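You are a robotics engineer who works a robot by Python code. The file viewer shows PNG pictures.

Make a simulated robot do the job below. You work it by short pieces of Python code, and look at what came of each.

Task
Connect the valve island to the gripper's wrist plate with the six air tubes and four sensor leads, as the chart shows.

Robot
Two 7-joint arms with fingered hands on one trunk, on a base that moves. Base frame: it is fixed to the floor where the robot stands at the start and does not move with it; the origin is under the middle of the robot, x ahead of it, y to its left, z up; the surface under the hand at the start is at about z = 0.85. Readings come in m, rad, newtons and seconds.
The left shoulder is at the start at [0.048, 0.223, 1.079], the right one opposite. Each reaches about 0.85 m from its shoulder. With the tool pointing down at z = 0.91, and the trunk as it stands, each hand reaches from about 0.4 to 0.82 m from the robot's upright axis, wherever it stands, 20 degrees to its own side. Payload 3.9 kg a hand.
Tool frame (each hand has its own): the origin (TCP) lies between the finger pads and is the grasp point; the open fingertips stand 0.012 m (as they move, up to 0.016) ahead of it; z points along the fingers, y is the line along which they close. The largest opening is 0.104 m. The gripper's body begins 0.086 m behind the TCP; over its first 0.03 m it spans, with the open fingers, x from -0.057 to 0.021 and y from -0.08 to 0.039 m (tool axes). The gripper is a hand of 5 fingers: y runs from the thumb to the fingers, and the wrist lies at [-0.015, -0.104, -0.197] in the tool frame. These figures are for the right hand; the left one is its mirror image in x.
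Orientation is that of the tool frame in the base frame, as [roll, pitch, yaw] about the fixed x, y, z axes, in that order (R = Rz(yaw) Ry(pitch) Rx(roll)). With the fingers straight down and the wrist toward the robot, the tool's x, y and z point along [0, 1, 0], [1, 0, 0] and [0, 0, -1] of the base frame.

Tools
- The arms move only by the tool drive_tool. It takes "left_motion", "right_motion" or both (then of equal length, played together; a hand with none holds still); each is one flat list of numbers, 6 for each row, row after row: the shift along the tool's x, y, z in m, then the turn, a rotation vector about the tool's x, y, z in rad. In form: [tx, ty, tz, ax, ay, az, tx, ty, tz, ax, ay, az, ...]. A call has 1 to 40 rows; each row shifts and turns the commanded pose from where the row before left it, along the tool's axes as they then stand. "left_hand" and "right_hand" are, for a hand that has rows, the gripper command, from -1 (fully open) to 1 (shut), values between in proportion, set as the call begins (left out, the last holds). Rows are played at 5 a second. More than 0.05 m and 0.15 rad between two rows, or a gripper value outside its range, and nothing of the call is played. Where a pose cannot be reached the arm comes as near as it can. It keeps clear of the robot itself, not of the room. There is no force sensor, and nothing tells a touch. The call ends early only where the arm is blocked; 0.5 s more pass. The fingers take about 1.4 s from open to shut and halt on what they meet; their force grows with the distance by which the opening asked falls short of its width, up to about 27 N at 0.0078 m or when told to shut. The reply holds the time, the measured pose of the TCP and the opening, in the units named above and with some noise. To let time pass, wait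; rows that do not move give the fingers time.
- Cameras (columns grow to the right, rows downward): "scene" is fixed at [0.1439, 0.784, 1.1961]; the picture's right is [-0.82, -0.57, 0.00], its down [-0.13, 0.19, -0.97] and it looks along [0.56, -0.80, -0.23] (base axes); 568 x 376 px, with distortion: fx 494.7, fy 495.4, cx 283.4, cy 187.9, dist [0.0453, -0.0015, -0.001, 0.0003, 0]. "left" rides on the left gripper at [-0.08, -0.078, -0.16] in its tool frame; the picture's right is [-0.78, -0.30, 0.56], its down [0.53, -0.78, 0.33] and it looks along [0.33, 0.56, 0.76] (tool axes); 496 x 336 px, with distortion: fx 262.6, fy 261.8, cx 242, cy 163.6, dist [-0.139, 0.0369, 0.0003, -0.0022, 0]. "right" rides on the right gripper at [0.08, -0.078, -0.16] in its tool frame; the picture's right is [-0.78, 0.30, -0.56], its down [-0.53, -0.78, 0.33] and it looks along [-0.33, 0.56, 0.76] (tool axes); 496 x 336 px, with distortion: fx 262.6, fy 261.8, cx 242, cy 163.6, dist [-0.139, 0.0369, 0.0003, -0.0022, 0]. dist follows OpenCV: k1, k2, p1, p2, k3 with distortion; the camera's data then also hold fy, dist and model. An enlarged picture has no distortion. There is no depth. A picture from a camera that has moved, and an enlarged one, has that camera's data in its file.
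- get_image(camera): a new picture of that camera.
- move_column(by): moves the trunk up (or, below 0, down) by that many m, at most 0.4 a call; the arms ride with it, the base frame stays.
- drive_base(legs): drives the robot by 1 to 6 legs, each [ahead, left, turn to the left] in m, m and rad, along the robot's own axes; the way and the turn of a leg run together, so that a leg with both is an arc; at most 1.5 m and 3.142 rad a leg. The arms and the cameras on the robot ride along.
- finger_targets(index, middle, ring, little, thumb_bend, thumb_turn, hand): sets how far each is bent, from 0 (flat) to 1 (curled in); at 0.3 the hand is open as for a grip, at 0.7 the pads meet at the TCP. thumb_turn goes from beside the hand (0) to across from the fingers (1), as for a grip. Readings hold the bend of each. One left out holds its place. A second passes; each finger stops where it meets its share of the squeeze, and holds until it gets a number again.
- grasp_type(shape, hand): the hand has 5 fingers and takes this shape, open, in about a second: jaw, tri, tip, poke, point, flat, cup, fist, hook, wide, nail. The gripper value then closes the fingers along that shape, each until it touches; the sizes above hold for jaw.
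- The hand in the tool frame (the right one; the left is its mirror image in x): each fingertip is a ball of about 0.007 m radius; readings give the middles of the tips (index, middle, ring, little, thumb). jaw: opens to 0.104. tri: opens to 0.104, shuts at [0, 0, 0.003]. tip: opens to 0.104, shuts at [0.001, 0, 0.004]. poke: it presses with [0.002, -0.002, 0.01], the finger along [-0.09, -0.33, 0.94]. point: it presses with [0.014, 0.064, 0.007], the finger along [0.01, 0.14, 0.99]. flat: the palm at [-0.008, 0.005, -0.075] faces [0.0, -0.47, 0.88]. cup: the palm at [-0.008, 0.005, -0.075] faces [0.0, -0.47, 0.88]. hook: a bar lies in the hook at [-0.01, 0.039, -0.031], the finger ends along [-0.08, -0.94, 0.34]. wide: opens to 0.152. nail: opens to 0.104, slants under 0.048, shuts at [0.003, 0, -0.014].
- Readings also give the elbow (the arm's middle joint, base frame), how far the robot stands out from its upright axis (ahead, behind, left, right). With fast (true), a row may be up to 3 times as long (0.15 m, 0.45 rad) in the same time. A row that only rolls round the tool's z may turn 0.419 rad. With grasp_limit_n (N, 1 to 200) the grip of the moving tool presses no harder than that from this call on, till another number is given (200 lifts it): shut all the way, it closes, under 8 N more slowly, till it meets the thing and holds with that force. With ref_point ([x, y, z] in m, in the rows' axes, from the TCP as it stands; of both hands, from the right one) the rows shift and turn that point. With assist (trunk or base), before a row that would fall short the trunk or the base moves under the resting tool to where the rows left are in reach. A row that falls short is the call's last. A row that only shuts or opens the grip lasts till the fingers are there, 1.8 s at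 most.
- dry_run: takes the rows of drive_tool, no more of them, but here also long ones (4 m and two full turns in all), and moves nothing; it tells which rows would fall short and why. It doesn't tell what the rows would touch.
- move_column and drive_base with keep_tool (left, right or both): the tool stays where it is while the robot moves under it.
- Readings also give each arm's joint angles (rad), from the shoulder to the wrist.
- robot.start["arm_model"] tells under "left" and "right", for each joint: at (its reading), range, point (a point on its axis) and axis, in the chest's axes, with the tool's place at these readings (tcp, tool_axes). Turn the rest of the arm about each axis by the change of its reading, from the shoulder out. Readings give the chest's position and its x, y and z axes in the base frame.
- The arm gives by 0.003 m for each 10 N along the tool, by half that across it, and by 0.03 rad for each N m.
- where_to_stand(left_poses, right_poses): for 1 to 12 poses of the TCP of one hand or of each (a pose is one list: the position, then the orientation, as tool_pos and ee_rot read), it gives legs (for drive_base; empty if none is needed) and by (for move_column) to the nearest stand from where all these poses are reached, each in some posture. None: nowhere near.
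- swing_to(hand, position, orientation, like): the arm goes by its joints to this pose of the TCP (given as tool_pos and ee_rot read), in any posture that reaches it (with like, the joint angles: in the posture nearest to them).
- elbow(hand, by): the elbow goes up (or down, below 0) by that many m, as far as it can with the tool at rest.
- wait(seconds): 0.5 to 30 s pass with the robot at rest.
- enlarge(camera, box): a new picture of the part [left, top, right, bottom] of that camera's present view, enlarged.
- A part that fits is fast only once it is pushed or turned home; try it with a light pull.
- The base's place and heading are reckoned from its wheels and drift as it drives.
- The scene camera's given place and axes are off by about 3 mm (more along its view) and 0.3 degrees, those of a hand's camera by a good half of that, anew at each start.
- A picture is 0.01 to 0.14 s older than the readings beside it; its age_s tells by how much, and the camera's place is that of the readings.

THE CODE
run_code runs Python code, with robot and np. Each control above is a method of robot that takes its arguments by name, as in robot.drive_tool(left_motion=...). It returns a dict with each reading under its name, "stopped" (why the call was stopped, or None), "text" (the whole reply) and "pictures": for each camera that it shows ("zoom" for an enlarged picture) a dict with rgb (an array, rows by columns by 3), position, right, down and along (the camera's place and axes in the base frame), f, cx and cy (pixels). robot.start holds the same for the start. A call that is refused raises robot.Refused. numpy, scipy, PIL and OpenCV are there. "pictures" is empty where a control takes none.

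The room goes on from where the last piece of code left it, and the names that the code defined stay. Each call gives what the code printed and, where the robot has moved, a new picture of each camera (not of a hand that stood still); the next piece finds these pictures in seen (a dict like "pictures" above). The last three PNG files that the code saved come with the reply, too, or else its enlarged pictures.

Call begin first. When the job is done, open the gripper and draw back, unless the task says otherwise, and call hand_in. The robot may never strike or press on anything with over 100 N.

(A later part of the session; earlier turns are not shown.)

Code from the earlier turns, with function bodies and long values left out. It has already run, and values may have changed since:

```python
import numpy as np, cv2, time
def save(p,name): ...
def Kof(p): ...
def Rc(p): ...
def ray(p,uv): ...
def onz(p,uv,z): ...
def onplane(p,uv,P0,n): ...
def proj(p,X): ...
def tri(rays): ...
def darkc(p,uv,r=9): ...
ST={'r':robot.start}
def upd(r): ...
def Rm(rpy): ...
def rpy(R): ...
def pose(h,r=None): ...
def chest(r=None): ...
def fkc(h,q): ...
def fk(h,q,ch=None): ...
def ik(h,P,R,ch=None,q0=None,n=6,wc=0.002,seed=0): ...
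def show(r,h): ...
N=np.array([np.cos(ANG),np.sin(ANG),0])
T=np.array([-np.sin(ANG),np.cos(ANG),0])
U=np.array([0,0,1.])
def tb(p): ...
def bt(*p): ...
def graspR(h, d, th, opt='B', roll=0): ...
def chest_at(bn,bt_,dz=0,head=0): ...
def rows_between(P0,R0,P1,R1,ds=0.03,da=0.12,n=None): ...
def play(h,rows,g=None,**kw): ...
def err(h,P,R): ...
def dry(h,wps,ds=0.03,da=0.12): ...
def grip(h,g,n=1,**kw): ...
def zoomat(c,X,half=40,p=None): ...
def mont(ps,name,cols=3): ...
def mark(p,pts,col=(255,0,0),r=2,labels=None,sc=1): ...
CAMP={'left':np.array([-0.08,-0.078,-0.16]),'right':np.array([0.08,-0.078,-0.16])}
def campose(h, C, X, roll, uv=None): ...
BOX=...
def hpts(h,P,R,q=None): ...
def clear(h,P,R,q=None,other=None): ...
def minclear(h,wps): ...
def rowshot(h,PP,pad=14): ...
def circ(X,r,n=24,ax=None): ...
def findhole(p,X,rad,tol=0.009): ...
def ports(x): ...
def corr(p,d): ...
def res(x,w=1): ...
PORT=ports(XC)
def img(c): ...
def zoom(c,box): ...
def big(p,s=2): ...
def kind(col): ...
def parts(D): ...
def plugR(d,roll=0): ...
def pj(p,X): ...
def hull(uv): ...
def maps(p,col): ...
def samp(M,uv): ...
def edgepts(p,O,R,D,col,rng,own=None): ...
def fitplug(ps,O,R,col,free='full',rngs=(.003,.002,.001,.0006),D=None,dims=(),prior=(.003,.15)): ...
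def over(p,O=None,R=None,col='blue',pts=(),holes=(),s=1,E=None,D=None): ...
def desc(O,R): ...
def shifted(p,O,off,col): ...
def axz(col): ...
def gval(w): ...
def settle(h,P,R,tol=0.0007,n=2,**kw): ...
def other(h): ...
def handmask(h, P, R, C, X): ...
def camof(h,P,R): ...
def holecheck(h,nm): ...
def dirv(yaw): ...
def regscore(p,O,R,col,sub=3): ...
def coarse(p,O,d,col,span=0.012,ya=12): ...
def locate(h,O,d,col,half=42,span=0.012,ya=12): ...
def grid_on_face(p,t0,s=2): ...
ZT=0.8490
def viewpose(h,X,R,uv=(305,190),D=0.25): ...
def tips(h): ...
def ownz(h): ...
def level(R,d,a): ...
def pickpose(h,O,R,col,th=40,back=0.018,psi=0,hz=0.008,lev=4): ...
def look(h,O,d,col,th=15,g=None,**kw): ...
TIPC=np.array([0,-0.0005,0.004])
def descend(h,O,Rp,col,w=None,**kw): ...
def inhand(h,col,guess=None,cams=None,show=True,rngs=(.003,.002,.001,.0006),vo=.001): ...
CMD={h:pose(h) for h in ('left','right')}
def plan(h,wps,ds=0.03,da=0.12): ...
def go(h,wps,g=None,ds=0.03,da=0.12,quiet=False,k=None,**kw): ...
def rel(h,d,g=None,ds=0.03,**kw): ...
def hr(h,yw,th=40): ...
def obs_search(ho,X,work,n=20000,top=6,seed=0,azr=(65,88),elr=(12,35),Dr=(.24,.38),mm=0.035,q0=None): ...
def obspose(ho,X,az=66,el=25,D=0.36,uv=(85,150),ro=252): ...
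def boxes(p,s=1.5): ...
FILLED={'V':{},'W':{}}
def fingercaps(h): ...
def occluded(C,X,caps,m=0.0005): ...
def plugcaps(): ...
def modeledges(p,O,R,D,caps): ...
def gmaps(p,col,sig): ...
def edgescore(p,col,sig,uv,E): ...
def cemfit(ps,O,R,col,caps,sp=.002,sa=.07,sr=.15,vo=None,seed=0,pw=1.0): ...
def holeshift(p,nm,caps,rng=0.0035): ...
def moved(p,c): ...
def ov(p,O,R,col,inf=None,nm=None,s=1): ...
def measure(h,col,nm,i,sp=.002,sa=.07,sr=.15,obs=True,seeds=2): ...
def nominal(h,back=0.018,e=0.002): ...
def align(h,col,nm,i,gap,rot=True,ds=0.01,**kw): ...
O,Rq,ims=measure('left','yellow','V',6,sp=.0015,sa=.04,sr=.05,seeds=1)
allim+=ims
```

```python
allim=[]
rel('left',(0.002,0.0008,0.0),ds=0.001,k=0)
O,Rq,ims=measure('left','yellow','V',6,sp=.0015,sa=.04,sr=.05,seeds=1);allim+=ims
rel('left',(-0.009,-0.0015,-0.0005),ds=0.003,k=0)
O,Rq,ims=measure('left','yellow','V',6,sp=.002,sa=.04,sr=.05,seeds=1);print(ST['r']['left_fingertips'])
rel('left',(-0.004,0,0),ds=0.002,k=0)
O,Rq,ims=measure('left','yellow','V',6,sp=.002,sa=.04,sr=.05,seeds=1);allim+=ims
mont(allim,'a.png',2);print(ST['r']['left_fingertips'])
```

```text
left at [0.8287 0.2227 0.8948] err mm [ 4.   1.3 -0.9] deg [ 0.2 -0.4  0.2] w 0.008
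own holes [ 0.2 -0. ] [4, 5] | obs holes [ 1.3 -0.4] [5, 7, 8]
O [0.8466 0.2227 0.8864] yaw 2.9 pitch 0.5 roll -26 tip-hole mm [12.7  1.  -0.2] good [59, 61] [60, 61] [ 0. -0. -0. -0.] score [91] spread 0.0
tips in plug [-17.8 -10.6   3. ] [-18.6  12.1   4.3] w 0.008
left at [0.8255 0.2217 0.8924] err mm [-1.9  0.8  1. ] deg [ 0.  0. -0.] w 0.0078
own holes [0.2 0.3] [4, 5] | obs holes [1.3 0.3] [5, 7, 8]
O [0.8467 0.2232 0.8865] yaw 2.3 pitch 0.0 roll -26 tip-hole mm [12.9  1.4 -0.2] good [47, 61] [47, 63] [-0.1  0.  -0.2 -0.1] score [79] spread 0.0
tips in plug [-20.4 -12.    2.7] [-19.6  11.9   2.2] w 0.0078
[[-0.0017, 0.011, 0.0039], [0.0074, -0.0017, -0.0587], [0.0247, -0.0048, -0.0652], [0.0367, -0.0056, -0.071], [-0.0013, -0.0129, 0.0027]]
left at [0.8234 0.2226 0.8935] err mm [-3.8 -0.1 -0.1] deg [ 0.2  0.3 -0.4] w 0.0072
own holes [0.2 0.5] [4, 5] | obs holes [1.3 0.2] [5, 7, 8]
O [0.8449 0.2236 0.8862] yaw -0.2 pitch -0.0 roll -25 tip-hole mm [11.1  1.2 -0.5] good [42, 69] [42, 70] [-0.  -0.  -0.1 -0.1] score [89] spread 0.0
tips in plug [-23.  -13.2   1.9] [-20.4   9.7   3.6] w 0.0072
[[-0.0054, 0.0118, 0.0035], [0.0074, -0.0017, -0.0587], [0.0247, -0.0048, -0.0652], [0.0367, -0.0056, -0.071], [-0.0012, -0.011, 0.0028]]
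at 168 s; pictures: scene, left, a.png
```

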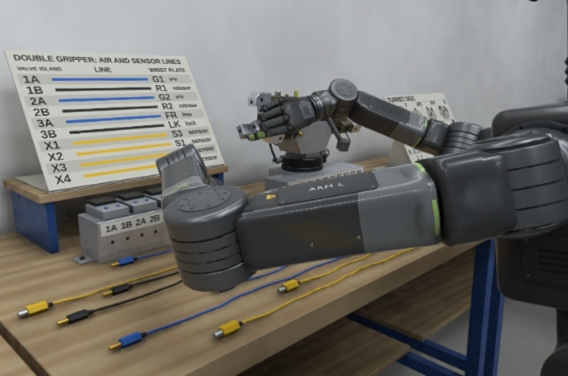

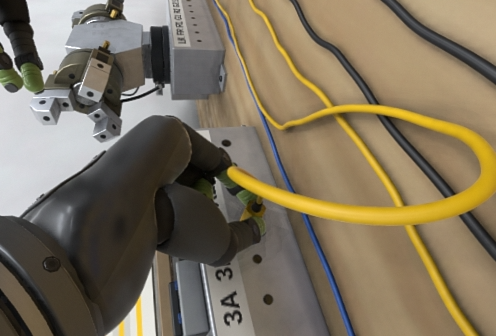

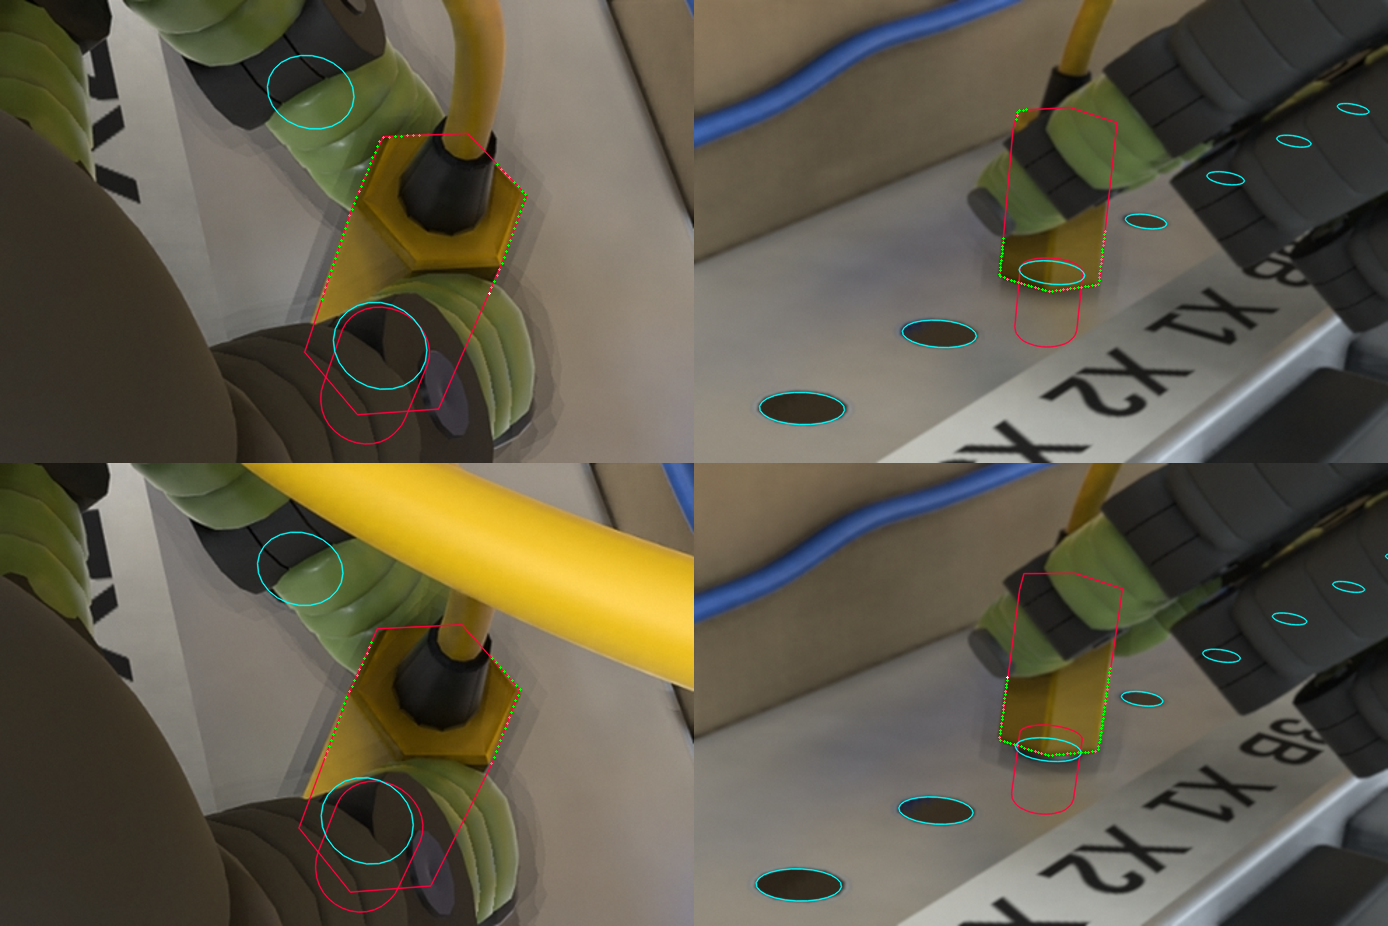

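```python
allim=[]
rel('left',(0.005,0,0),ds=0.002,k=0)
O,Rq,ims=measure('left','yellow','V',6,sp=.002,sa=.04,sr=.05,seeds=1);allim+=ims;print(ST['r']['left_fingertips'])
for k in range(3):
    rel('left',(0.004 if k<2 else 0.003,0.0004,0.0002),ds=0.002,k=0)
    O,Rq,ims=measure('left','yellow','V',6,sp=.002,sa=.04,sr=.05,seeds=1);print(ST['r']['left_fingertips'])
allim+=ims
mont(allim,'a.png',2)
```

```text
left at [0.8255 0.223  0.8934] err mm [-0.8 -0.5 -0. ] deg [-0.   0.1 -0.2] w 0.0072
own holes [0.6 0.2] [4, 5] | obs holes [0.1 0. ] [5, 7, 8]
O [0.8442 0.2229 0.8862] yaw -0.1 pitch 2.2 roll -25 tip-hole mm [10.4  0.6 -0.1] good [42, 60] [44, 60] [-0.  -0.  -0.1 -0.1] score [82] spread 0.0
tips in plug [-18.  -11.4   1.7] [-19.1  11.8   2.8] w 0.0072
[[-0.0043, 0.011, 0.0056], [0.0074, -0.0017, -0.0587], [0.0247, -0.0048, -0.0652], [0.0367, -0.0056, -0.071], [-0.0034, -0.0121, 0.0027]]
left at [0.8261 0.2204 0.894 ] err mm [ 2.5  2.5 -0.4] deg [ 0.  -0.1  0.2] w 0.0088
own holes [-0.6 -0.7] [4, 5, 9] | obs holes [0.  0.1] [7, 8]
O [0.8451 0.2221 0.8867] yaw 4.9 pitch 1.9 roll 26 tip-hole mm [11.3  0.9  0.4] good [35, 70] [35, 79] [-0.   0.  -0.1 -0.1] score [65] spread 0.0
tips in plug [-17.5 -10.1   5.5] [-19.2  11.6   1.3] w 0.0088
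[[-0.0004, 0.0096, 0.004], [0.0074, -0.0017, -0.0587], [0.0247, -0.0048, -0.0652], [0.0367, -0.0056, -0.071], [-0.005, -0.0121, 0.0033]]
left at [0.8279 0.2195 0.8929] err mm [4.7 3.8 0.9] deg [ 0.2 -0.4  0.2] w 0.0093
own holes [ 1.2 -0.6] [4, 5, 9] | obs holes [0.2 0.1] [7, 8]
O [0.8459 0.2229 0.8859] yaw 8.2 pitch -0.5 roll 24 tip-hole mm [12.   2.5 -0.9] good [33, 65] [34, 67] [ 0.1 -0.   0.1  0.1] score [71] spread 0.0
tips in plug [-17.5 -10.9   4.4] [-17.8  10.9   0.1] w 0.0093
[[-0.0004, 0.0096, 0.004], [0.0074, -0.0017, -0.0587], [0.0247, -0.0048, -0.0652], [0.0367, -0.0056, -0.071], [-0.005, -0.0121, 0.0033]]
left at [0.8294 0.2202 0.894 ] err mm [ 6.2  3.5 -0. ] deg [ 0.2 -0.7  0.5] w 0.009
own holes [ 0.  -0.6] [4, 5] | obs holes [ 0.6 -0.7] [7, 8]
O [0.8465 0.2237 0.886 ] yaw 6.8 pitch -2.0 roll 24 tip-hole mm [12.6  2.9 -1.2] good [37, 67] [37, 69] [ 0. -0. -0. -0.] score [76] spread 0.0
tips in plug [-16.5 -11.5   5. ] [-17.1  10.2   0.7] w 0.009
[[-0.0004, 0.0096, 0.004], [0.0074, -0.0017, -0.0587], [0.0247, -0.0048, -0.0652], [0.0367, -0.0056, -0.071], [-0.005, -0.0121, 0.0033]]
at 172 s; pictures: scene, left, a.png
```

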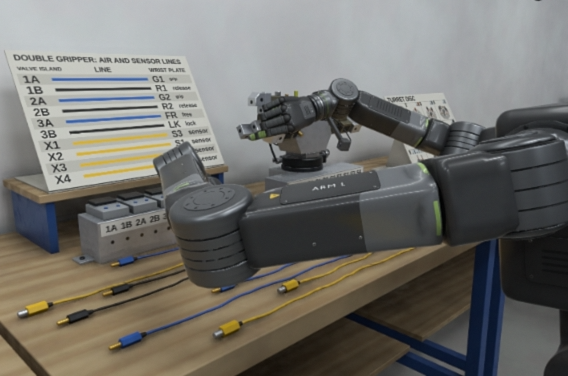

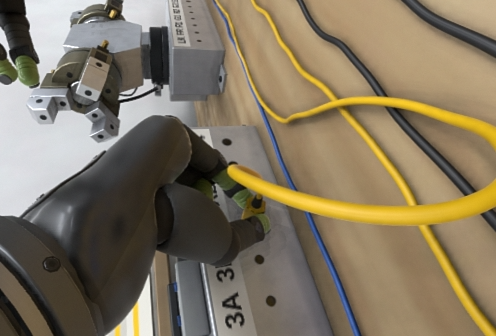

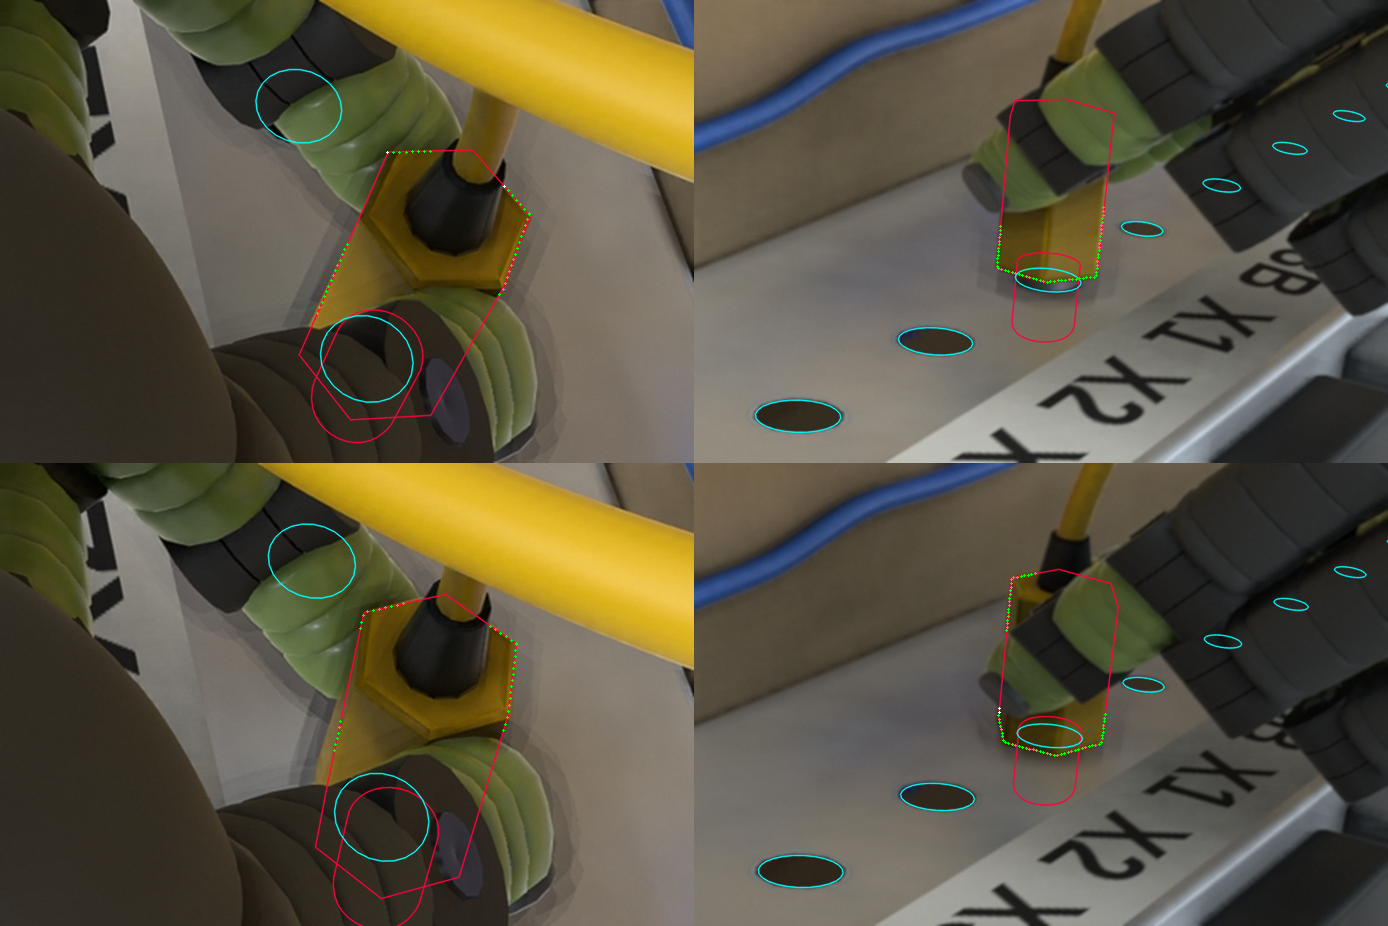

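```python
P,R=pose('left')
go('left',[(P-N*0.0005,CMD['left'][1])],ds=0.003,k=0)
r=grip('left',gval(0.022),3);print(r['left_grip_width'])
P,R=CMD['left'];go('left',[(P-R[:,2]*0.03,R,0.01),(P-R[:,2]*0.03+U*0.04,R)])
def seat(cams,nm,i,col,roll=None):
    X=PORT[nm][i];caps=fingercaps('left')+fingercaps('right');F=FILLED[nm].pop(i,None);caps+=plugcaps();FILLED[nm][i]=col
    hc=caps+plugcaps();ps=[];vo=[]
    for c in cams:
        p=zoomat(c,X-0.012*N,42);hs=holeshift(p,nm,hc) or holeshift(zoomat(c,X,90),nm,hc);ps.append(moved(p,hs[0]) if hs else p);vo.append(.0002 if hs else .001);print(c,hs and ((hs[0]*1000).round(1),hs[1]))
    fits=[cemfit(ps,X-0.001*N,plugR(N,r_),col,caps,.0012,.03,.3,vo) for r_ in (0,np.pi/6)];fits.sort(key=lambda f:-f[2]['score']);O,Rq,inf=fits[0]
    print(nm,i,desc(O,Rq),'front-face mm',(tb(O-X)*1000).round(1),inf['good'],inf['n'],inf['off'])
    return [ov(p,O,Rq,col,f_,nm,1.4) for p,f_ in zip(inf['ps'],inf['info'])]
mont(seat(['left','right'],'V',6,'yellow'),'a.png')
```

```text
left at [0.8276 0.2203 0.8929] err mm [ 1.4 -0.2  1.1] deg [-0.  -0.3 -0.1] w 0.0084
0.0223
left at [0.8088 0.2209 0.9536] err mm [-0.6  1.1  2. ] deg [ 0.1 -0.1 -0.1] w 0.0223
left (array([1.7, 0.4]), [7])
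right (array([ 1.6, -0.4]), [2, 3, 4, 5, 7, 8])
V 6 O [0.8465 0.2221 0.8867] yaw 2.7 pitch 0.3 roll 27 front-face mm [-0.3 -0.2 -0. ] [119, 126] [121, 131] [ 0.  -0.1  0.1 -0.1]
at 177 s; pictures: scene, left, a.png
```

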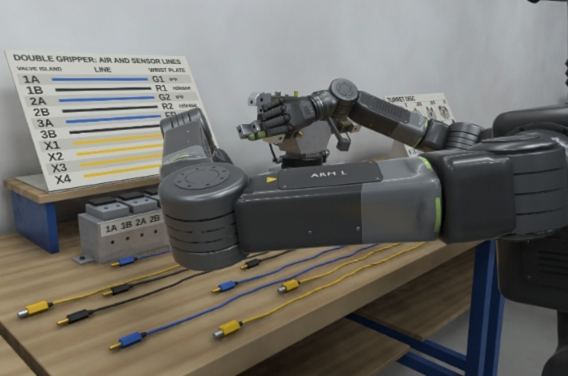

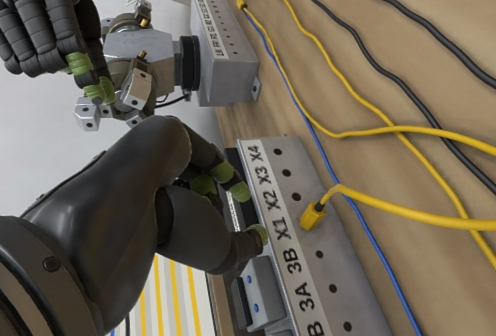

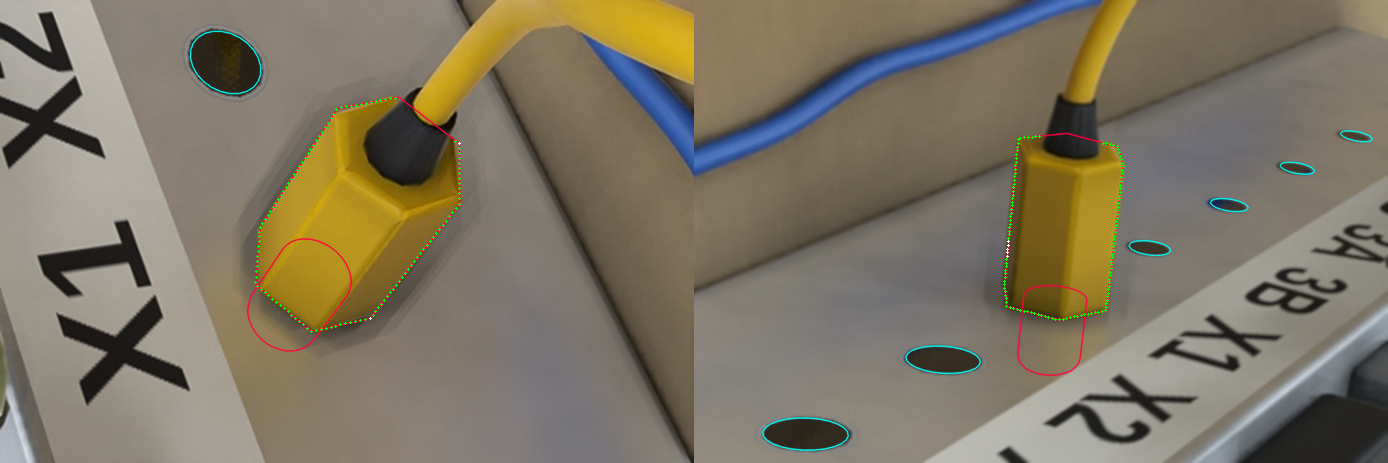

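```python
lib16=r'''
HANDPOLY={}
def handmaskimg(h):
    m=np.zeros((336,496),np.uint8)
    poly=np.array([(0,205),(60,180),(125,130),(150,108),(185,110),(235,135),(262,190),(262,215),(278,228),(270,262),(215,282),(160,268),(125,310),(100,336),(0,336)])
    if h=='right': poly=np.c_[484-poly[:,0],poly[:,1]];poly[poly[:,0]>480,0]=496
    cv2.fillPoly(m,[poly.astype(np.int32)],1);return m
def topview(ps,t0=-0.62,t1=0.66,n0=0.42,n1=0.90,s=1150,z=0.853):
    W=int((t1-t0)*s);H=int((n1-n0)*s);tt,nn=np.meshgrid(t1-np.arange(W)/s,n1-np.arange(H)/s)
    X=bt(np.c_[nn.ravel(),tt.ravel(),np.full(nn.size,z)]);out=np.zeros((H*W,3),np.uint8);best=np.zeros(H*W)
    for h,p in ps:
        c=(X-p['position'])@Rc(p);x=c[:,:2]/np.maximum(c[:,2:],1e-3);r2=(x**2).sum(1);K,d=Kof(p)
        x=x*(1+d[0]*r2+d[1]*r2**2)[:,None];uv=x*[K[0,0],K[1,1]]+K[:2,2];Hh,Ww=p['rgb'].shape[:2]
        ok=(c[:,2]>0.02)&(r2<1.8)&(uv[:,0]>=0)&(uv[:,0]<Ww-1)&(uv[:,1]>=0)&(uv[:,1]<Hh-1)
        ui=np.clip(uv,0,[Ww-1,Hh-1]).astype(int)
        if h!='scene': ok&=handmaskimg(h)[ui[:,1],ui[:,0]]==0
        dv=X-p['position'];q=ok*np.abs(dv[:,2])/np.linalg.norm(dv,axis=1)**2
        im=cv2.remap(p['rgb'],uv[:,0].reshape(H,W).astype(np.float32),uv[:,1].reshape(H,W).astype(np.float32),cv2.INTER_CUBIC).reshape(-1,3)
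        m=q>best;out[m]=im[m];best[m]=q[m]
    out=out.reshape(H,W,3)
    for t in np.arange(np.ceil(t0*10),t1*10)/10:
        u=int((t1-t)*s);cv2.putText(out,'%.1f'%t,(u-12,H-4),0,0.4,(255,0,0),1)
        for n in np.arange(np.ceil(n0*10),n1*10)/10:
            v=int((n1-n)*s);cv2.drawMarker(out,(u,v),(255,0,0),0,7,1);cv2.putText(out,'%.1f'%n,(2,v+4),0,0.4,(255,0,0),1)
    return out
def ovpose(h,t,n=0.66,D=0.42):
    return viewpose(h,bt(n,t,0.85),graspR(h,dirv(55 if h=='left' else -55),5),(335,160),D)
def overview(ts=((0.42,0.12),(-0.38,-0.08)),name='a.png',hands=('left','right')):
    ps=[]
    for h,tl in zip(('left','right'),ts):
        if h not in hands: continue
        for t in tl[::-1]:
            wp=[ovpose(h,t)];mc=minclear(h,wp)
            if mc[0][1][0]<0.02: print('CLEARANCE',h,t,mc);continue
            go(h,wp,quiet=True,ds=0.04,da=0.14);ps.append((h,img(h)))
    save(topview(ps),name);return ps
'''
open('lib16.py','w').write(lib16);exec(lib16)
for h,t in (('left',0.42),('left',0.12),('right',-0.38),('right',-0.08)):
    P,R=ovpose(h,t);o=ik(h,P,R,q0=ST['r'][h+'_joint angles'],n=1)[0];print(tb(P),round(o[0],4),round(o[1],2),sorted(clear(h,P,R,o[2]).items(),key=lambda kv:kv[1][0])[:2])
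```

```text
[0.5951 0.5126 1.0731] 0.0 0.44 [('table', (0.21, 0)), ('valve2', (0.271, 1))]
[0.5951 0.2126 1.0731] 0.0 0.49 [('arm', (0.128, 2)), ('table', (0.21, 0))]
[ 0.5981 -0.4744  1.0704] 0.0 0.43 [('table', (0.207, 0)), ('fix', (0.24, 13))]
[ 0.5981 -0.1744  1.0704] 0.0 0.5 [('table', (0.207, 0)), ('fix', (0.232, 11))]
at 177 s; pictures: none, as the robot has not moved
```

```python
go('right',[ovpose('right',-0.2)],quiet=True)
rel('left',(-0.04,0,0.08),quiet=True)
OV=overview()
```

```text
at 192 s; pictures: scene, right, left, a.png
```

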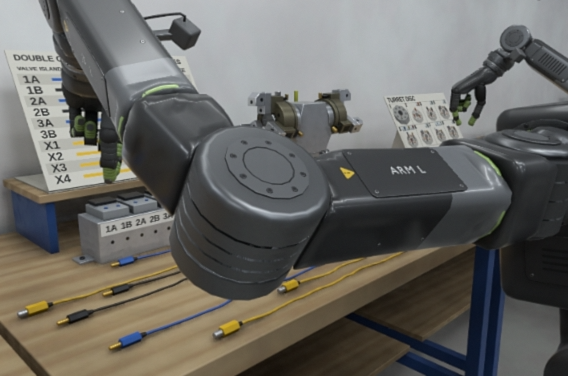

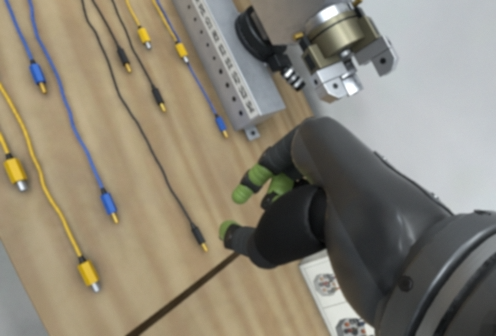

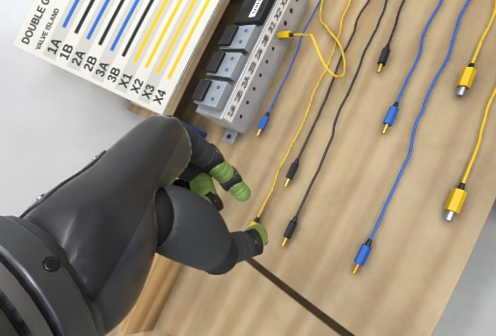

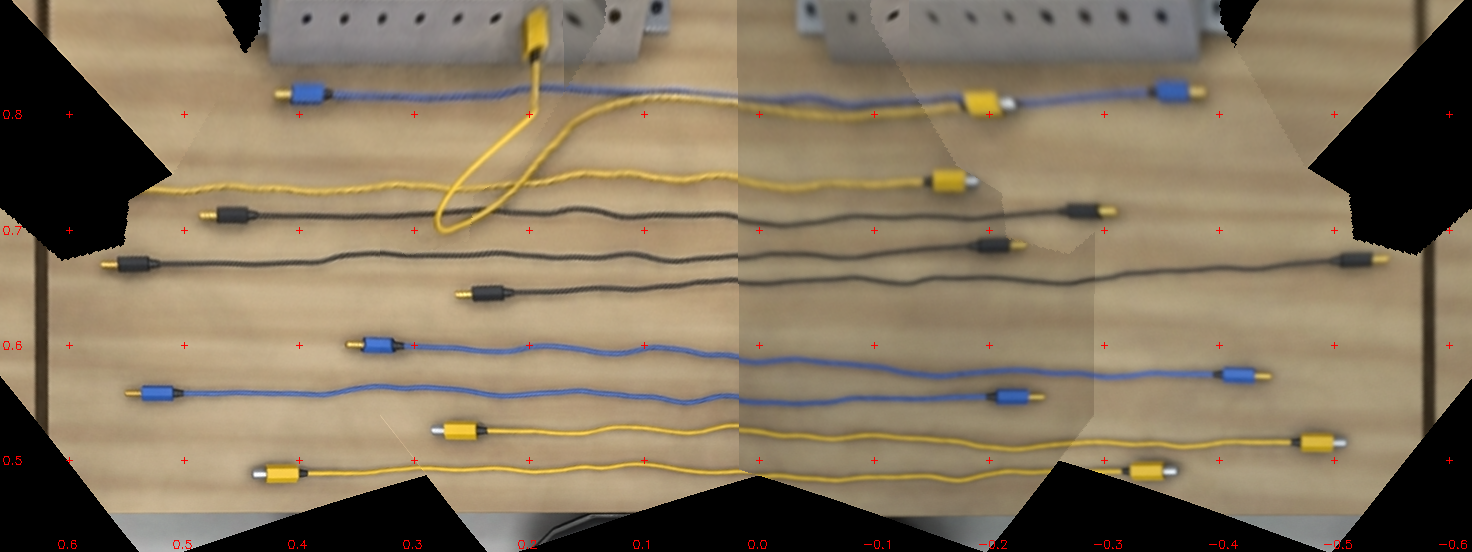

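```python
lib17=r'''
def capsat(h,P,R,w):
    s=np.array([1 if h=='right' else -1,1,1]);W=lambda a:P+R@np.array(a)
    i0=np.array([0,w/2+.0075,.0042]);t0=np.array([0,-w/2-.008,.003])
    i1=i0+np.array([.002,.010,-.013])*s;i2=np.array([.008,.029+w*.27,-.032])*s;i3=np.array([.012,.032,-.078])*s
    t1=t0+np.array([0,-.010,-.019]);t2=np.array([0,-.031-w*.2,-.047]);t3=np.array([0,-.026,-.09])
    caps=[(i0,i1,.0075),(i1,i1,.009),(i1,i2,.009),(i2,i3,.0105),(t0,t1,.0085),(t1,t1,.011),(t1,t2,.0115),(t2,t3,.0175),(i0+[0,.005,.006],i0+[0,.005,.006],.003),(t0+[0,-.005,.006],t0+[0,-.005,.006],.003)]
    for x,z in ((-.009,-.031),(-.028,-.035),(-.047,-.04)):
        a=np.array([x,.028,z])*s;caps+=[(a,np.array([x,.03,-.078])*s,.0105),(a,np.array([x,.002,z])*s,.01)]
    caps+=[(np.array([.084,-.085,-.17])*s,)*2+(.028,),(np.array([-.015,0,-.1])*s,np.array([-.015,-.075,-.155])*s,.04)]
    X=[];r=[];k=[]
    for j,(a,b,rr) in enumerate(caps):
        for f in np.linspace(0,1,6): X.append(W(a+(b-a)*f));r.append(rr);k.append(j)
    return np.array(X),np.array(r),k
def fclear(h,P,R,w,skip=None):
    X,r,k=capsat(h,P,R,w);Y=tb(X);o={}
    bx={n:v for n,v in BOX.items() if n!='table'}
    for nm in 'VW':
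        for i in FILLED[nm]:
            if (nm,i)==skip: continue
            c=tb(PORT[nm][i]);q=0.007;bx[nm+str(i)]=(c+[-0.026,-q,-q],c+[0,q,q]);bx[nm+str(i)+'b']=(c+[-0.045,-.003,-.003],c+[0,.003,.003])
    for n,(a,b) in bx.items():
        d=np.linalg.norm(np.maximum(np.maximum(np.array(a)-Y,Y-np.array(b)),0),axis=1)-r;o[n]=(round(float(d.min())*1000,1),k[int(d.argmin())])
    return sorted(o.items(),key=lambda kv:kv[1][0])[:2]
'''
open('lib17.py','w').write(lib17);exec(lib17)
BOX['plate']=((.847,-.385,.85),(.95,-.06,.922));BOX['valve']=((.8465,.105,.85),(.93,.43,.922))
O,Rp,im,p=look('right',bt(0.809,-0.207,0.856),dirv(-92),'yellow',g=gval(0.025));save(im,'a.png')
for psi in (0,15,25,35):
    for th in (40,46):
        P,R=pickpose('right',O,Rp,'yellow',th=th,psi=psi);print(psi,th,fclear('right',P,R,0.025))
```

```text
O [ 0.8068 -0.2127  0.856 ] yaw -87.5 pitch 0.0 roll 0 [126] 125 0.09 moved 0.7
0 40 [('plate', (-2.8, 3)), ('fix2', (19.2, 12))]
0 46 [('plate', (-2.9, 3)), ('fix2', (19.4, 12))]
15 40 [('plate', (5.3, 14)), ('fix2', (18.3, 14))]
15 46 [('plate', (6.7, 1)), ('fix2', (20.4, 14))]
25 40 [('plate', (5.7, 14)), ('fix2', (18.7, 14))]
25 46 [('plate', (8.8, 14)), ('fix2', (21.8, 14))]
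35 40 [('plate', (6.8, 14)), ('fix2', (19.8, 14))]
35 46 [('plate', (10.9, 14)), ('fix2', (23.9, 14))]
at 195 s; pictures: scene, right, a.png
```

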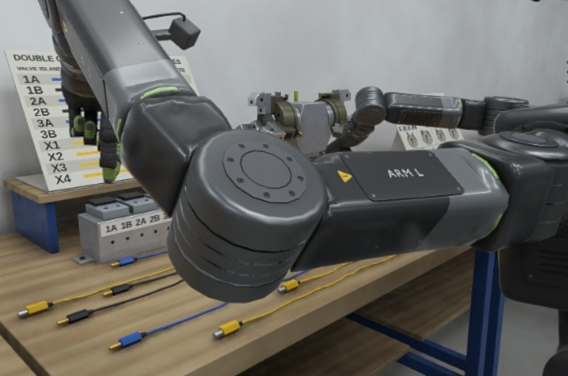

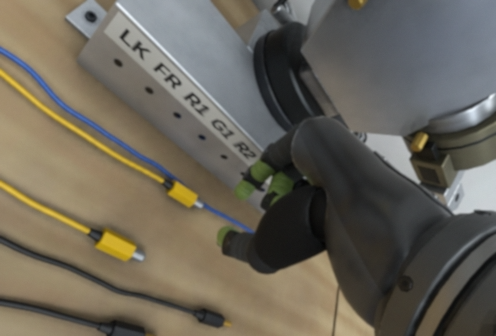

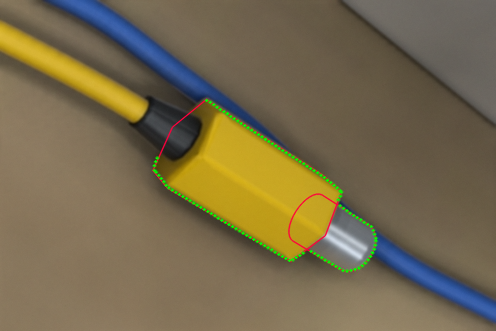

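```python
def descend(h,O,Rp,col,w=None,**kw):
    P,R=pickpose(h,O,Rp,col,**kw);w=w or (0.026 if col=='yellow' else 0.024)
    fc=fclear(h,P,R,w);print('clear',fc)
    if fc[0][1][0]<1: raise RuntimeError('tight')
    go(h,[(P+[0,0,0.05]-0.01*N,R),(P+[0,0,0.025],R)],g=gval(w),quiet=True)
    go(h,[(P+[0,0,0.008],R,0.012),(P,R,0.004)],k=0);print(*tips(h));return P,R
def pinch(h,lift=0.018,F0=6,F1=12):
    r=grip(h,1,grasp_limit_n=F0);w0=r[h+'_grip_width'];print('closed',w0,*tips(h));a=ownz(h)
    rel(h,(0,0,lift),ds=0.007,k=0,quiet=True);r=grip(h,1,2,grasp_limit_n=F1);print('lifted',r[h+'_grip_width'],*tips(h))
    return [a,ownz(h)]
P,R=descend('right',O,Rp,'yellow',th=43,psi=15)
a=ownz('right');ims=pinch('right');mont([a]+ims,'a.png')
```

```text
clear [('plate', (6.1, 1)), ('fix2', (19.3, 14))]
right at [ 0.8047 -0.1918  0.8618] err mm [ 0.8 -0.2 -1.8] deg [-0.1 -0.1  0.2] w 0.0249
[ 0.8237 -0.1893  0.8602] [ 0.7867 -0.2005  0.8592]
closed 0.0108 [ 0.8165 -0.1907  0.8589] [ 0.7914 -0.1996  0.8593]
lifted 0.0088 [ 0.815  -0.1892  0.8752] [ 0.7913 -0.1987  0.876 ]
at 202 s; pictures: scene, right, a.png
```

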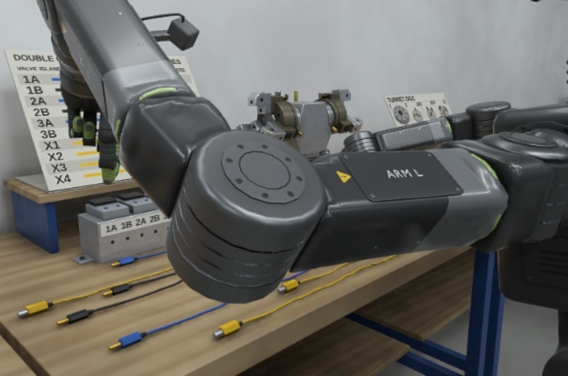

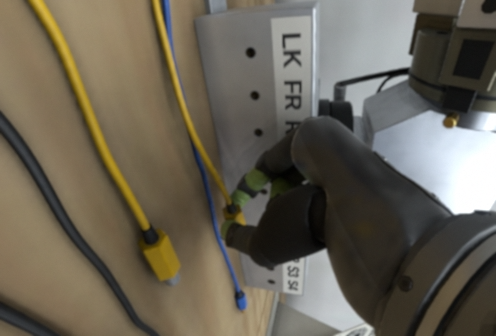

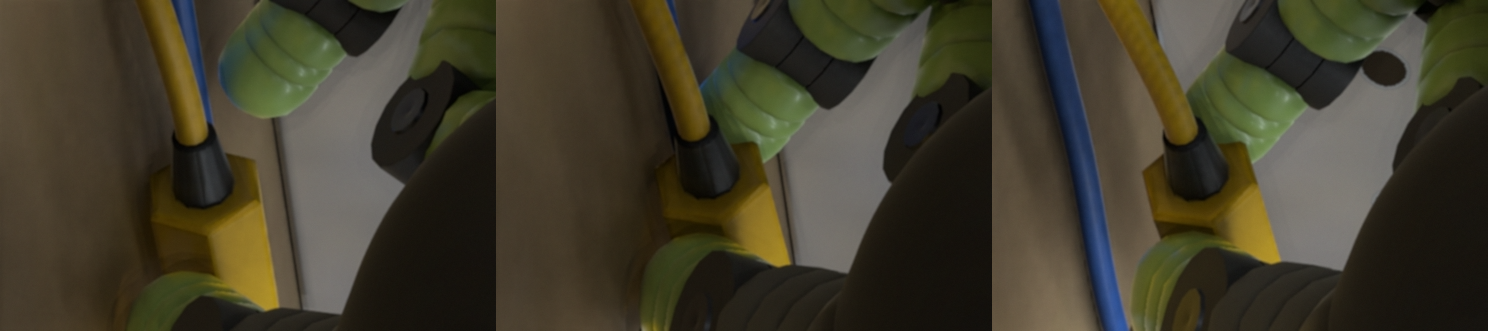

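```python
def place(h,wps,w=0.026):
    go(h,wps,ds=0.02,da=0.1,quiet=True);P,R=CMD[h]
    c=P+R@TIPC;go(h,[(P+U*(ZT+0.0105-c[2]),R)],ds=0.006,k=0);grip(h,gval(w),3);rel(h,(0,0,0.04),quiet=True)
wp=[(bt(0.785,-0.20,0.895),hr('right',-75,43)),(bt(0.775,-0.39,0.885),hr('right',-75,43))]
print(minclear('right',wp));place('right',wp)
O,Rp,im,p=look('left',bt(0.817,0.406,0.855),T,'blue',g=gval(0.024));save(im,'a.png')
for psi in (-15,-25,-35):
    for th in (40,46):
        P,R=pickpose('left',O,Rp,'blue',th=th,psi=psi);print(psi,th,fclear('left',P,R,0.022))
```

```text
[('plate', (0.01, 10)), ('table', (0.016, 5)), ('fix2', (0.023, 10))]
right at [ 0.7754 -0.3913  0.8613] err mm [-0.3  1.   1.2] deg [ 0.  -0.2 -0.1] w 0.0073
O [0.8161 0.4059 0.855 ] yaw 90.3 pitch 0.0 roll 0 [127] 126 0.03 moved 0.2
-15 40 [('valve', (-5.4, 3)), ('valve2', (1.1, 3))]
-15 46 [('valve', (-5.1, 3)), ('valve2', (1.4, 3))]
-25 40 [('valve', (-5.1, 14)), ('valve2', (1.3, 14))]
-25 46 [('valve', (-2.3, 14)), ('valve2', (4.1, 14))]
-35 40 [('valve', (-4.2, 14)), ('valve2', (2.2, 14))]
-35 46 [('valve', (-0.4, 14)), ('valve2', (6.1, 14))]
at 212 s; pictures: scene, right, left, a.png
```

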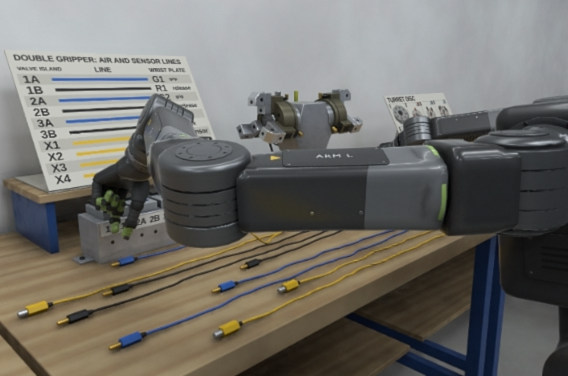

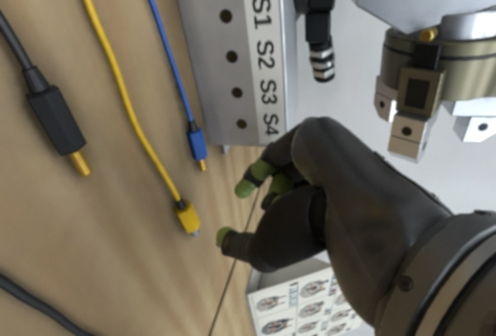

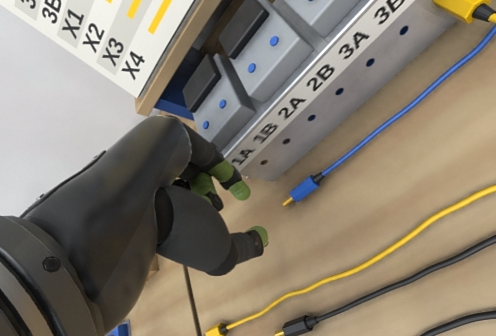

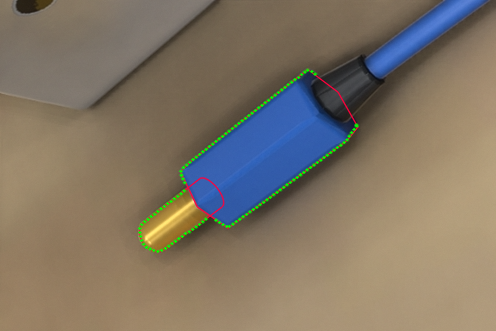

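```python
for psi in (-30,-40,-50):
    for th in (46,50):
        P,R=pickpose('left',O,Rp,'blue',th=th,psi=psi,back=0.016);print(psi,th,fclear('left',P,R,0.023),clear('left',P,R)['table'],tb(P+R@CAMP['left']))
```

```text
-30 46 [('valve', (-1.4, 14)), ('valve2', (5.0, 14))] (-0.003, 5) [0.6614 0.2805 0.9075]
-30 50 [('valve', (0.8, 14)), ('valve2', (7.3, 14))] (-0.003, 5) [0.6604 0.277  0.8954]
-40 46 [('valve', (0.8, 14)), ('valve2', (7.3, 14))] (-0.003, 5) [0.6447 0.309  0.9075]
-40 50 [('valve', (3.7, 14)), ('valve2', (10.1, 14))] (-0.003, 5) [0.6431 0.3058 0.8954]
-50 46 [('valve', (3.6, 14)), ('valve2', (10.1, 14))] (-0.003, 5) [0.6333 0.34   0.9075]
-50 50 [('valve', (7.0, 14)), ('valve2', (13.5, 14))] (-0.003, 5) [0.6311 0.3371 0.8954]
at 212 s; pictures: none, as the robot has not moved
```

```python
def rakepose(h,tipXYZ,yaw,w,th=42):
    R=hr(h,yaw,th);return bt(tipXYZ)-R@np.array([0,w/2+.0075,.0038]),R
for w in (0.05,0.07):
    for yw in (75,60,45):
        P,R=rakepose('left',(0.8335,0.392,0.8595),yw,w);print(w,yw,fclear('left',P,R,w),tb(P+R@np.array([0,-w/2-.008,.003])))
```

```text
0.05 75 [('valve', (-2.5, 1)), ('valve2', (4.0, 1))] [0.7702 0.4084 0.8555]
0.05 60 [('valve', (0.8, 1)), ('valve2', (7.3, 1))] [0.7766 0.4242 0.8555]
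0.05 45 [('valve', (3.2, 8)), ('valve2', (9.7, 8))] [0.7869 0.4379 0.8555]
0.07 75 [('valve', (-2.5, 1)), ('valve2', (4.0, 1))] [0.7509 0.4136 0.8541]
0.07 60 [('valve', (0.8, 1)), ('valve2', (7.3, 1))] [0.7593 0.4342 0.8541]
0.07 45 [('valve', (3.2, 8)), ('valve2', (9.7, 8))] [0.7728 0.452  0.8541]
at 212 s; pictures: none, as the robot has not moved
```

```python
def rakepose(h,tipXYZ,yaw,w,th=42):
    R=level(graspR(h,dirv(yaw),th),dirv(yaw),-3);return bt(tipXYZ)-R@np.array([0,w/2+.0075,.0038]),R
P,R=rakepose('left',(0.8325,0.391,0.8595),48,0.05);print(fclear('left',P,R,0.05),tb(P+R@np.array([0,-.033,.003])))
go('left',[(P+U*0.06-N*0.03,R),(P+U*0.03-N*0.004,R)],g=gval(0.05));print(*tips('left'))
go('left',[(P+U*0.015-N*0.001,R),(P,R)],ds=0.006,k=0);print(*tips('left'));a=zoom('left',[170,140,320,240])
rel('left',(-0.036,0,0),ds=0.005,k=0);b=zoom('left',[170,140,320,240])
rel('left',(0.002,0,0.04))
O,Rp,im,p=look('left',bt(0.784,0.406,0.855),T,'blue',g=gval(0.024),ya=25);mont([a,b,im],'a.png')
```

```text
[('valve', (0.7, 14)), ('valve2', (7.1, 14))] [0.7836 0.4343 0.8635]
left at [0.803  0.4097 0.8927] err mm [-0.3  1.   1.3] deg [-0.1  0.1 -0.2] w 0.0493
[0.8288 0.3907 0.8882] [0.7796 0.4339 0.8925]
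left at [0.8067 0.4116 0.8637] err mm [ 0.1 -0.8  0.3] deg [-0.1  0.  -0.4] w 0.0493
[0.8325 0.3926 0.8592] [0.7831 0.4357 0.8635]
left at [0.7715 0.4114 0.8632] err mm [-0.7 -0.7  0.8] deg [-0.1  0.1 -0.4] w 0.0491
left at [0.7729 0.412  0.9042] err mm [-0.1 -1.2 -0.2] deg [-0.2  0.1 -0.3] w 0.0491
O [0.7793 0.4024 0.855 ] yaw 105.9 pitch 0.0 roll 0 [133] 132 0.08 moved 0.2
at 221 s; pictures: scene, left, a.png
```

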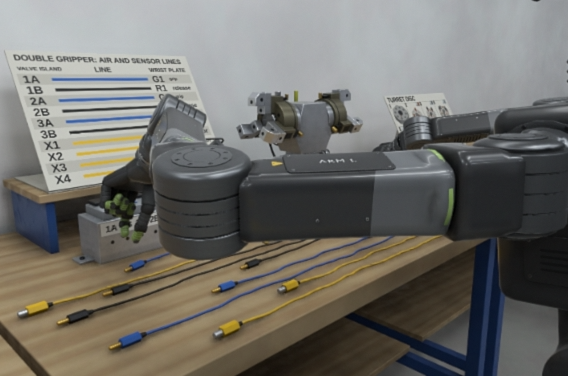

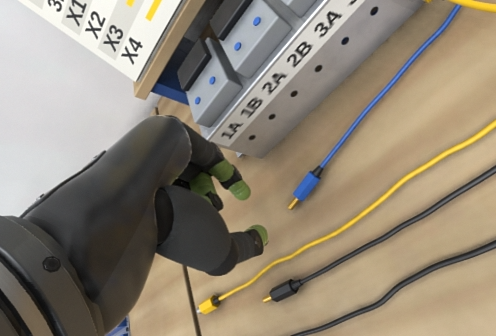

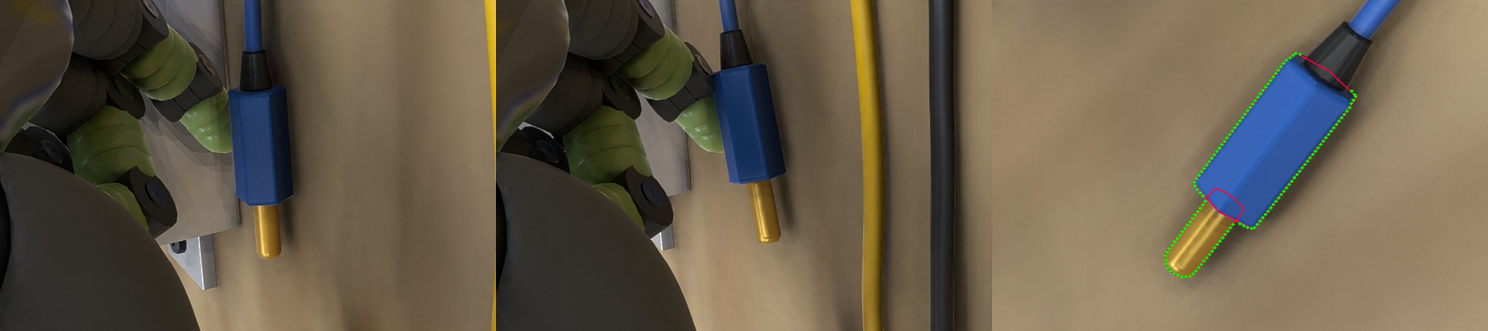

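```python
for psi in (0,-6,-12):
    P,R=pickpose('left',O,Rp,'blue',psi=psi);print(psi,fclear('left',P,R,0.024))
P,R=descend('left',O,Rp,'blue',psi=-6)
a=ownz('left');ims=pinch('left');mont([a]+ims,'a.png')
```

```text
0 [('valve', (7.3, 3)), ('valve2', (13.8, 3))]
-6 [('valve', (12.9, 3)), ('valve2', (19.4, 3))]
-12 [('valve', (15.5, 3)), ('valve2', (22.0, 3))]
clear [('valve', (12.9, 3)), ('valve2', (19.4, 3))]
left at [0.7866 0.3815 0.8631] err mm [-1.6  1.1 -3. ] deg [-0.2  0.  -0.1] w 0.0256
[0.8045 0.3868 0.8615] [0.7675 0.3799 0.8604]
closed 0.0086 [0.7967 0.3863 0.8594] [0.7747 0.3837 0.8605]
lifted 0.0 [0.7897 0.3812 0.8701] [0.78   0.3842 0.8756]
at 229 s; pictures: scene, left, a.png
```

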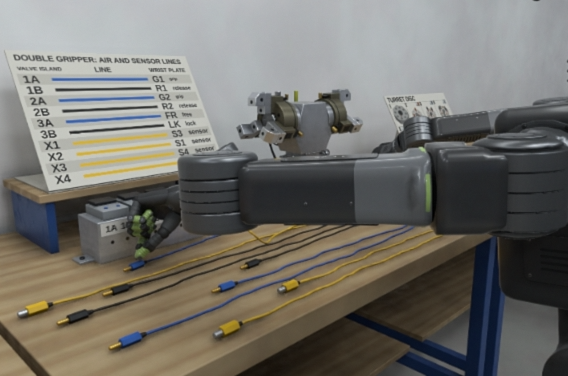

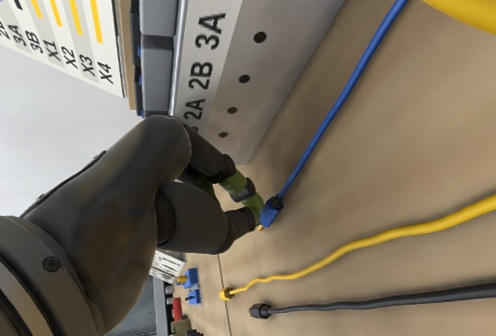

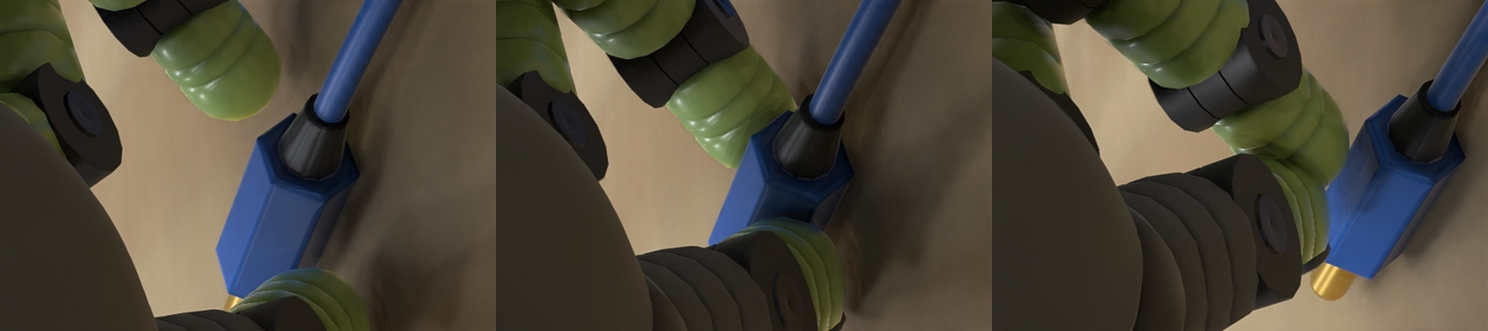

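```python
rel('left',(-0.01,0,0.05))
r=upd(robot.grasp_type(shape='nail',hand='left'))
for g in (0.3,0.45,0.55,0.7):
    r=grip('left',g,3);print(g,r['left_grip_width'],r['left_fingertips'][0],r['left_fingertips'][4])
r=grip('left',0.55,3)
O,Rp,im,p=look('left',O,Rp[:,0],'blue',ya=20)
X=O.copy();P,R=campose('right',X+bt(-0.22,-0.33,0.13),X,265,(110,150))
o=ik('right',P,R,q0=ST['r']['right_joint angles'],n=1)[0];print(tb(P),o,minclear('right',[(P,R)]))
save(im,'a.png')
```

```text
left at [0.7749 0.3819 0.9262] err mm [0.  0.7 1.9] deg [-0.2  0.1 -0.1] w 0.0
0.3 0.0365 [-0.0019, 0.0251, -0.0133] [-0.0015, -0.0264, -0.0153]
0.45 0.0281 [-0.0018, 0.0205, -0.0135] [-0.002, -0.022, -0.0148]
0.55 0.0225 [-0.0027, 0.0178, -0.0144] [-0.0015, -0.0199, -0.015]
0.7 0.0148 [-0.0031, 0.0142, -0.0135] [-0.0014, -0.0165, -0.0152]
O [0.7828 0.4021 0.855 ] yaw 101.2 pitch 0.0 roll 0 [127] 126 0.03 moved 0.7
[0.7001 0.2099 1.0131] (np.float64(2.4715360467365854e-06), 0.6756101603935598, array([ 1.4797,  0.2742, -1.3176,  1.6655,  0.859 , -0.3917, -0.5484])) [('arm', (0.015, 10)), ('plate', (0.038, 2)), ('table', (0.039, 5))]
at 240 s; pictures: scene, left, a.png
```

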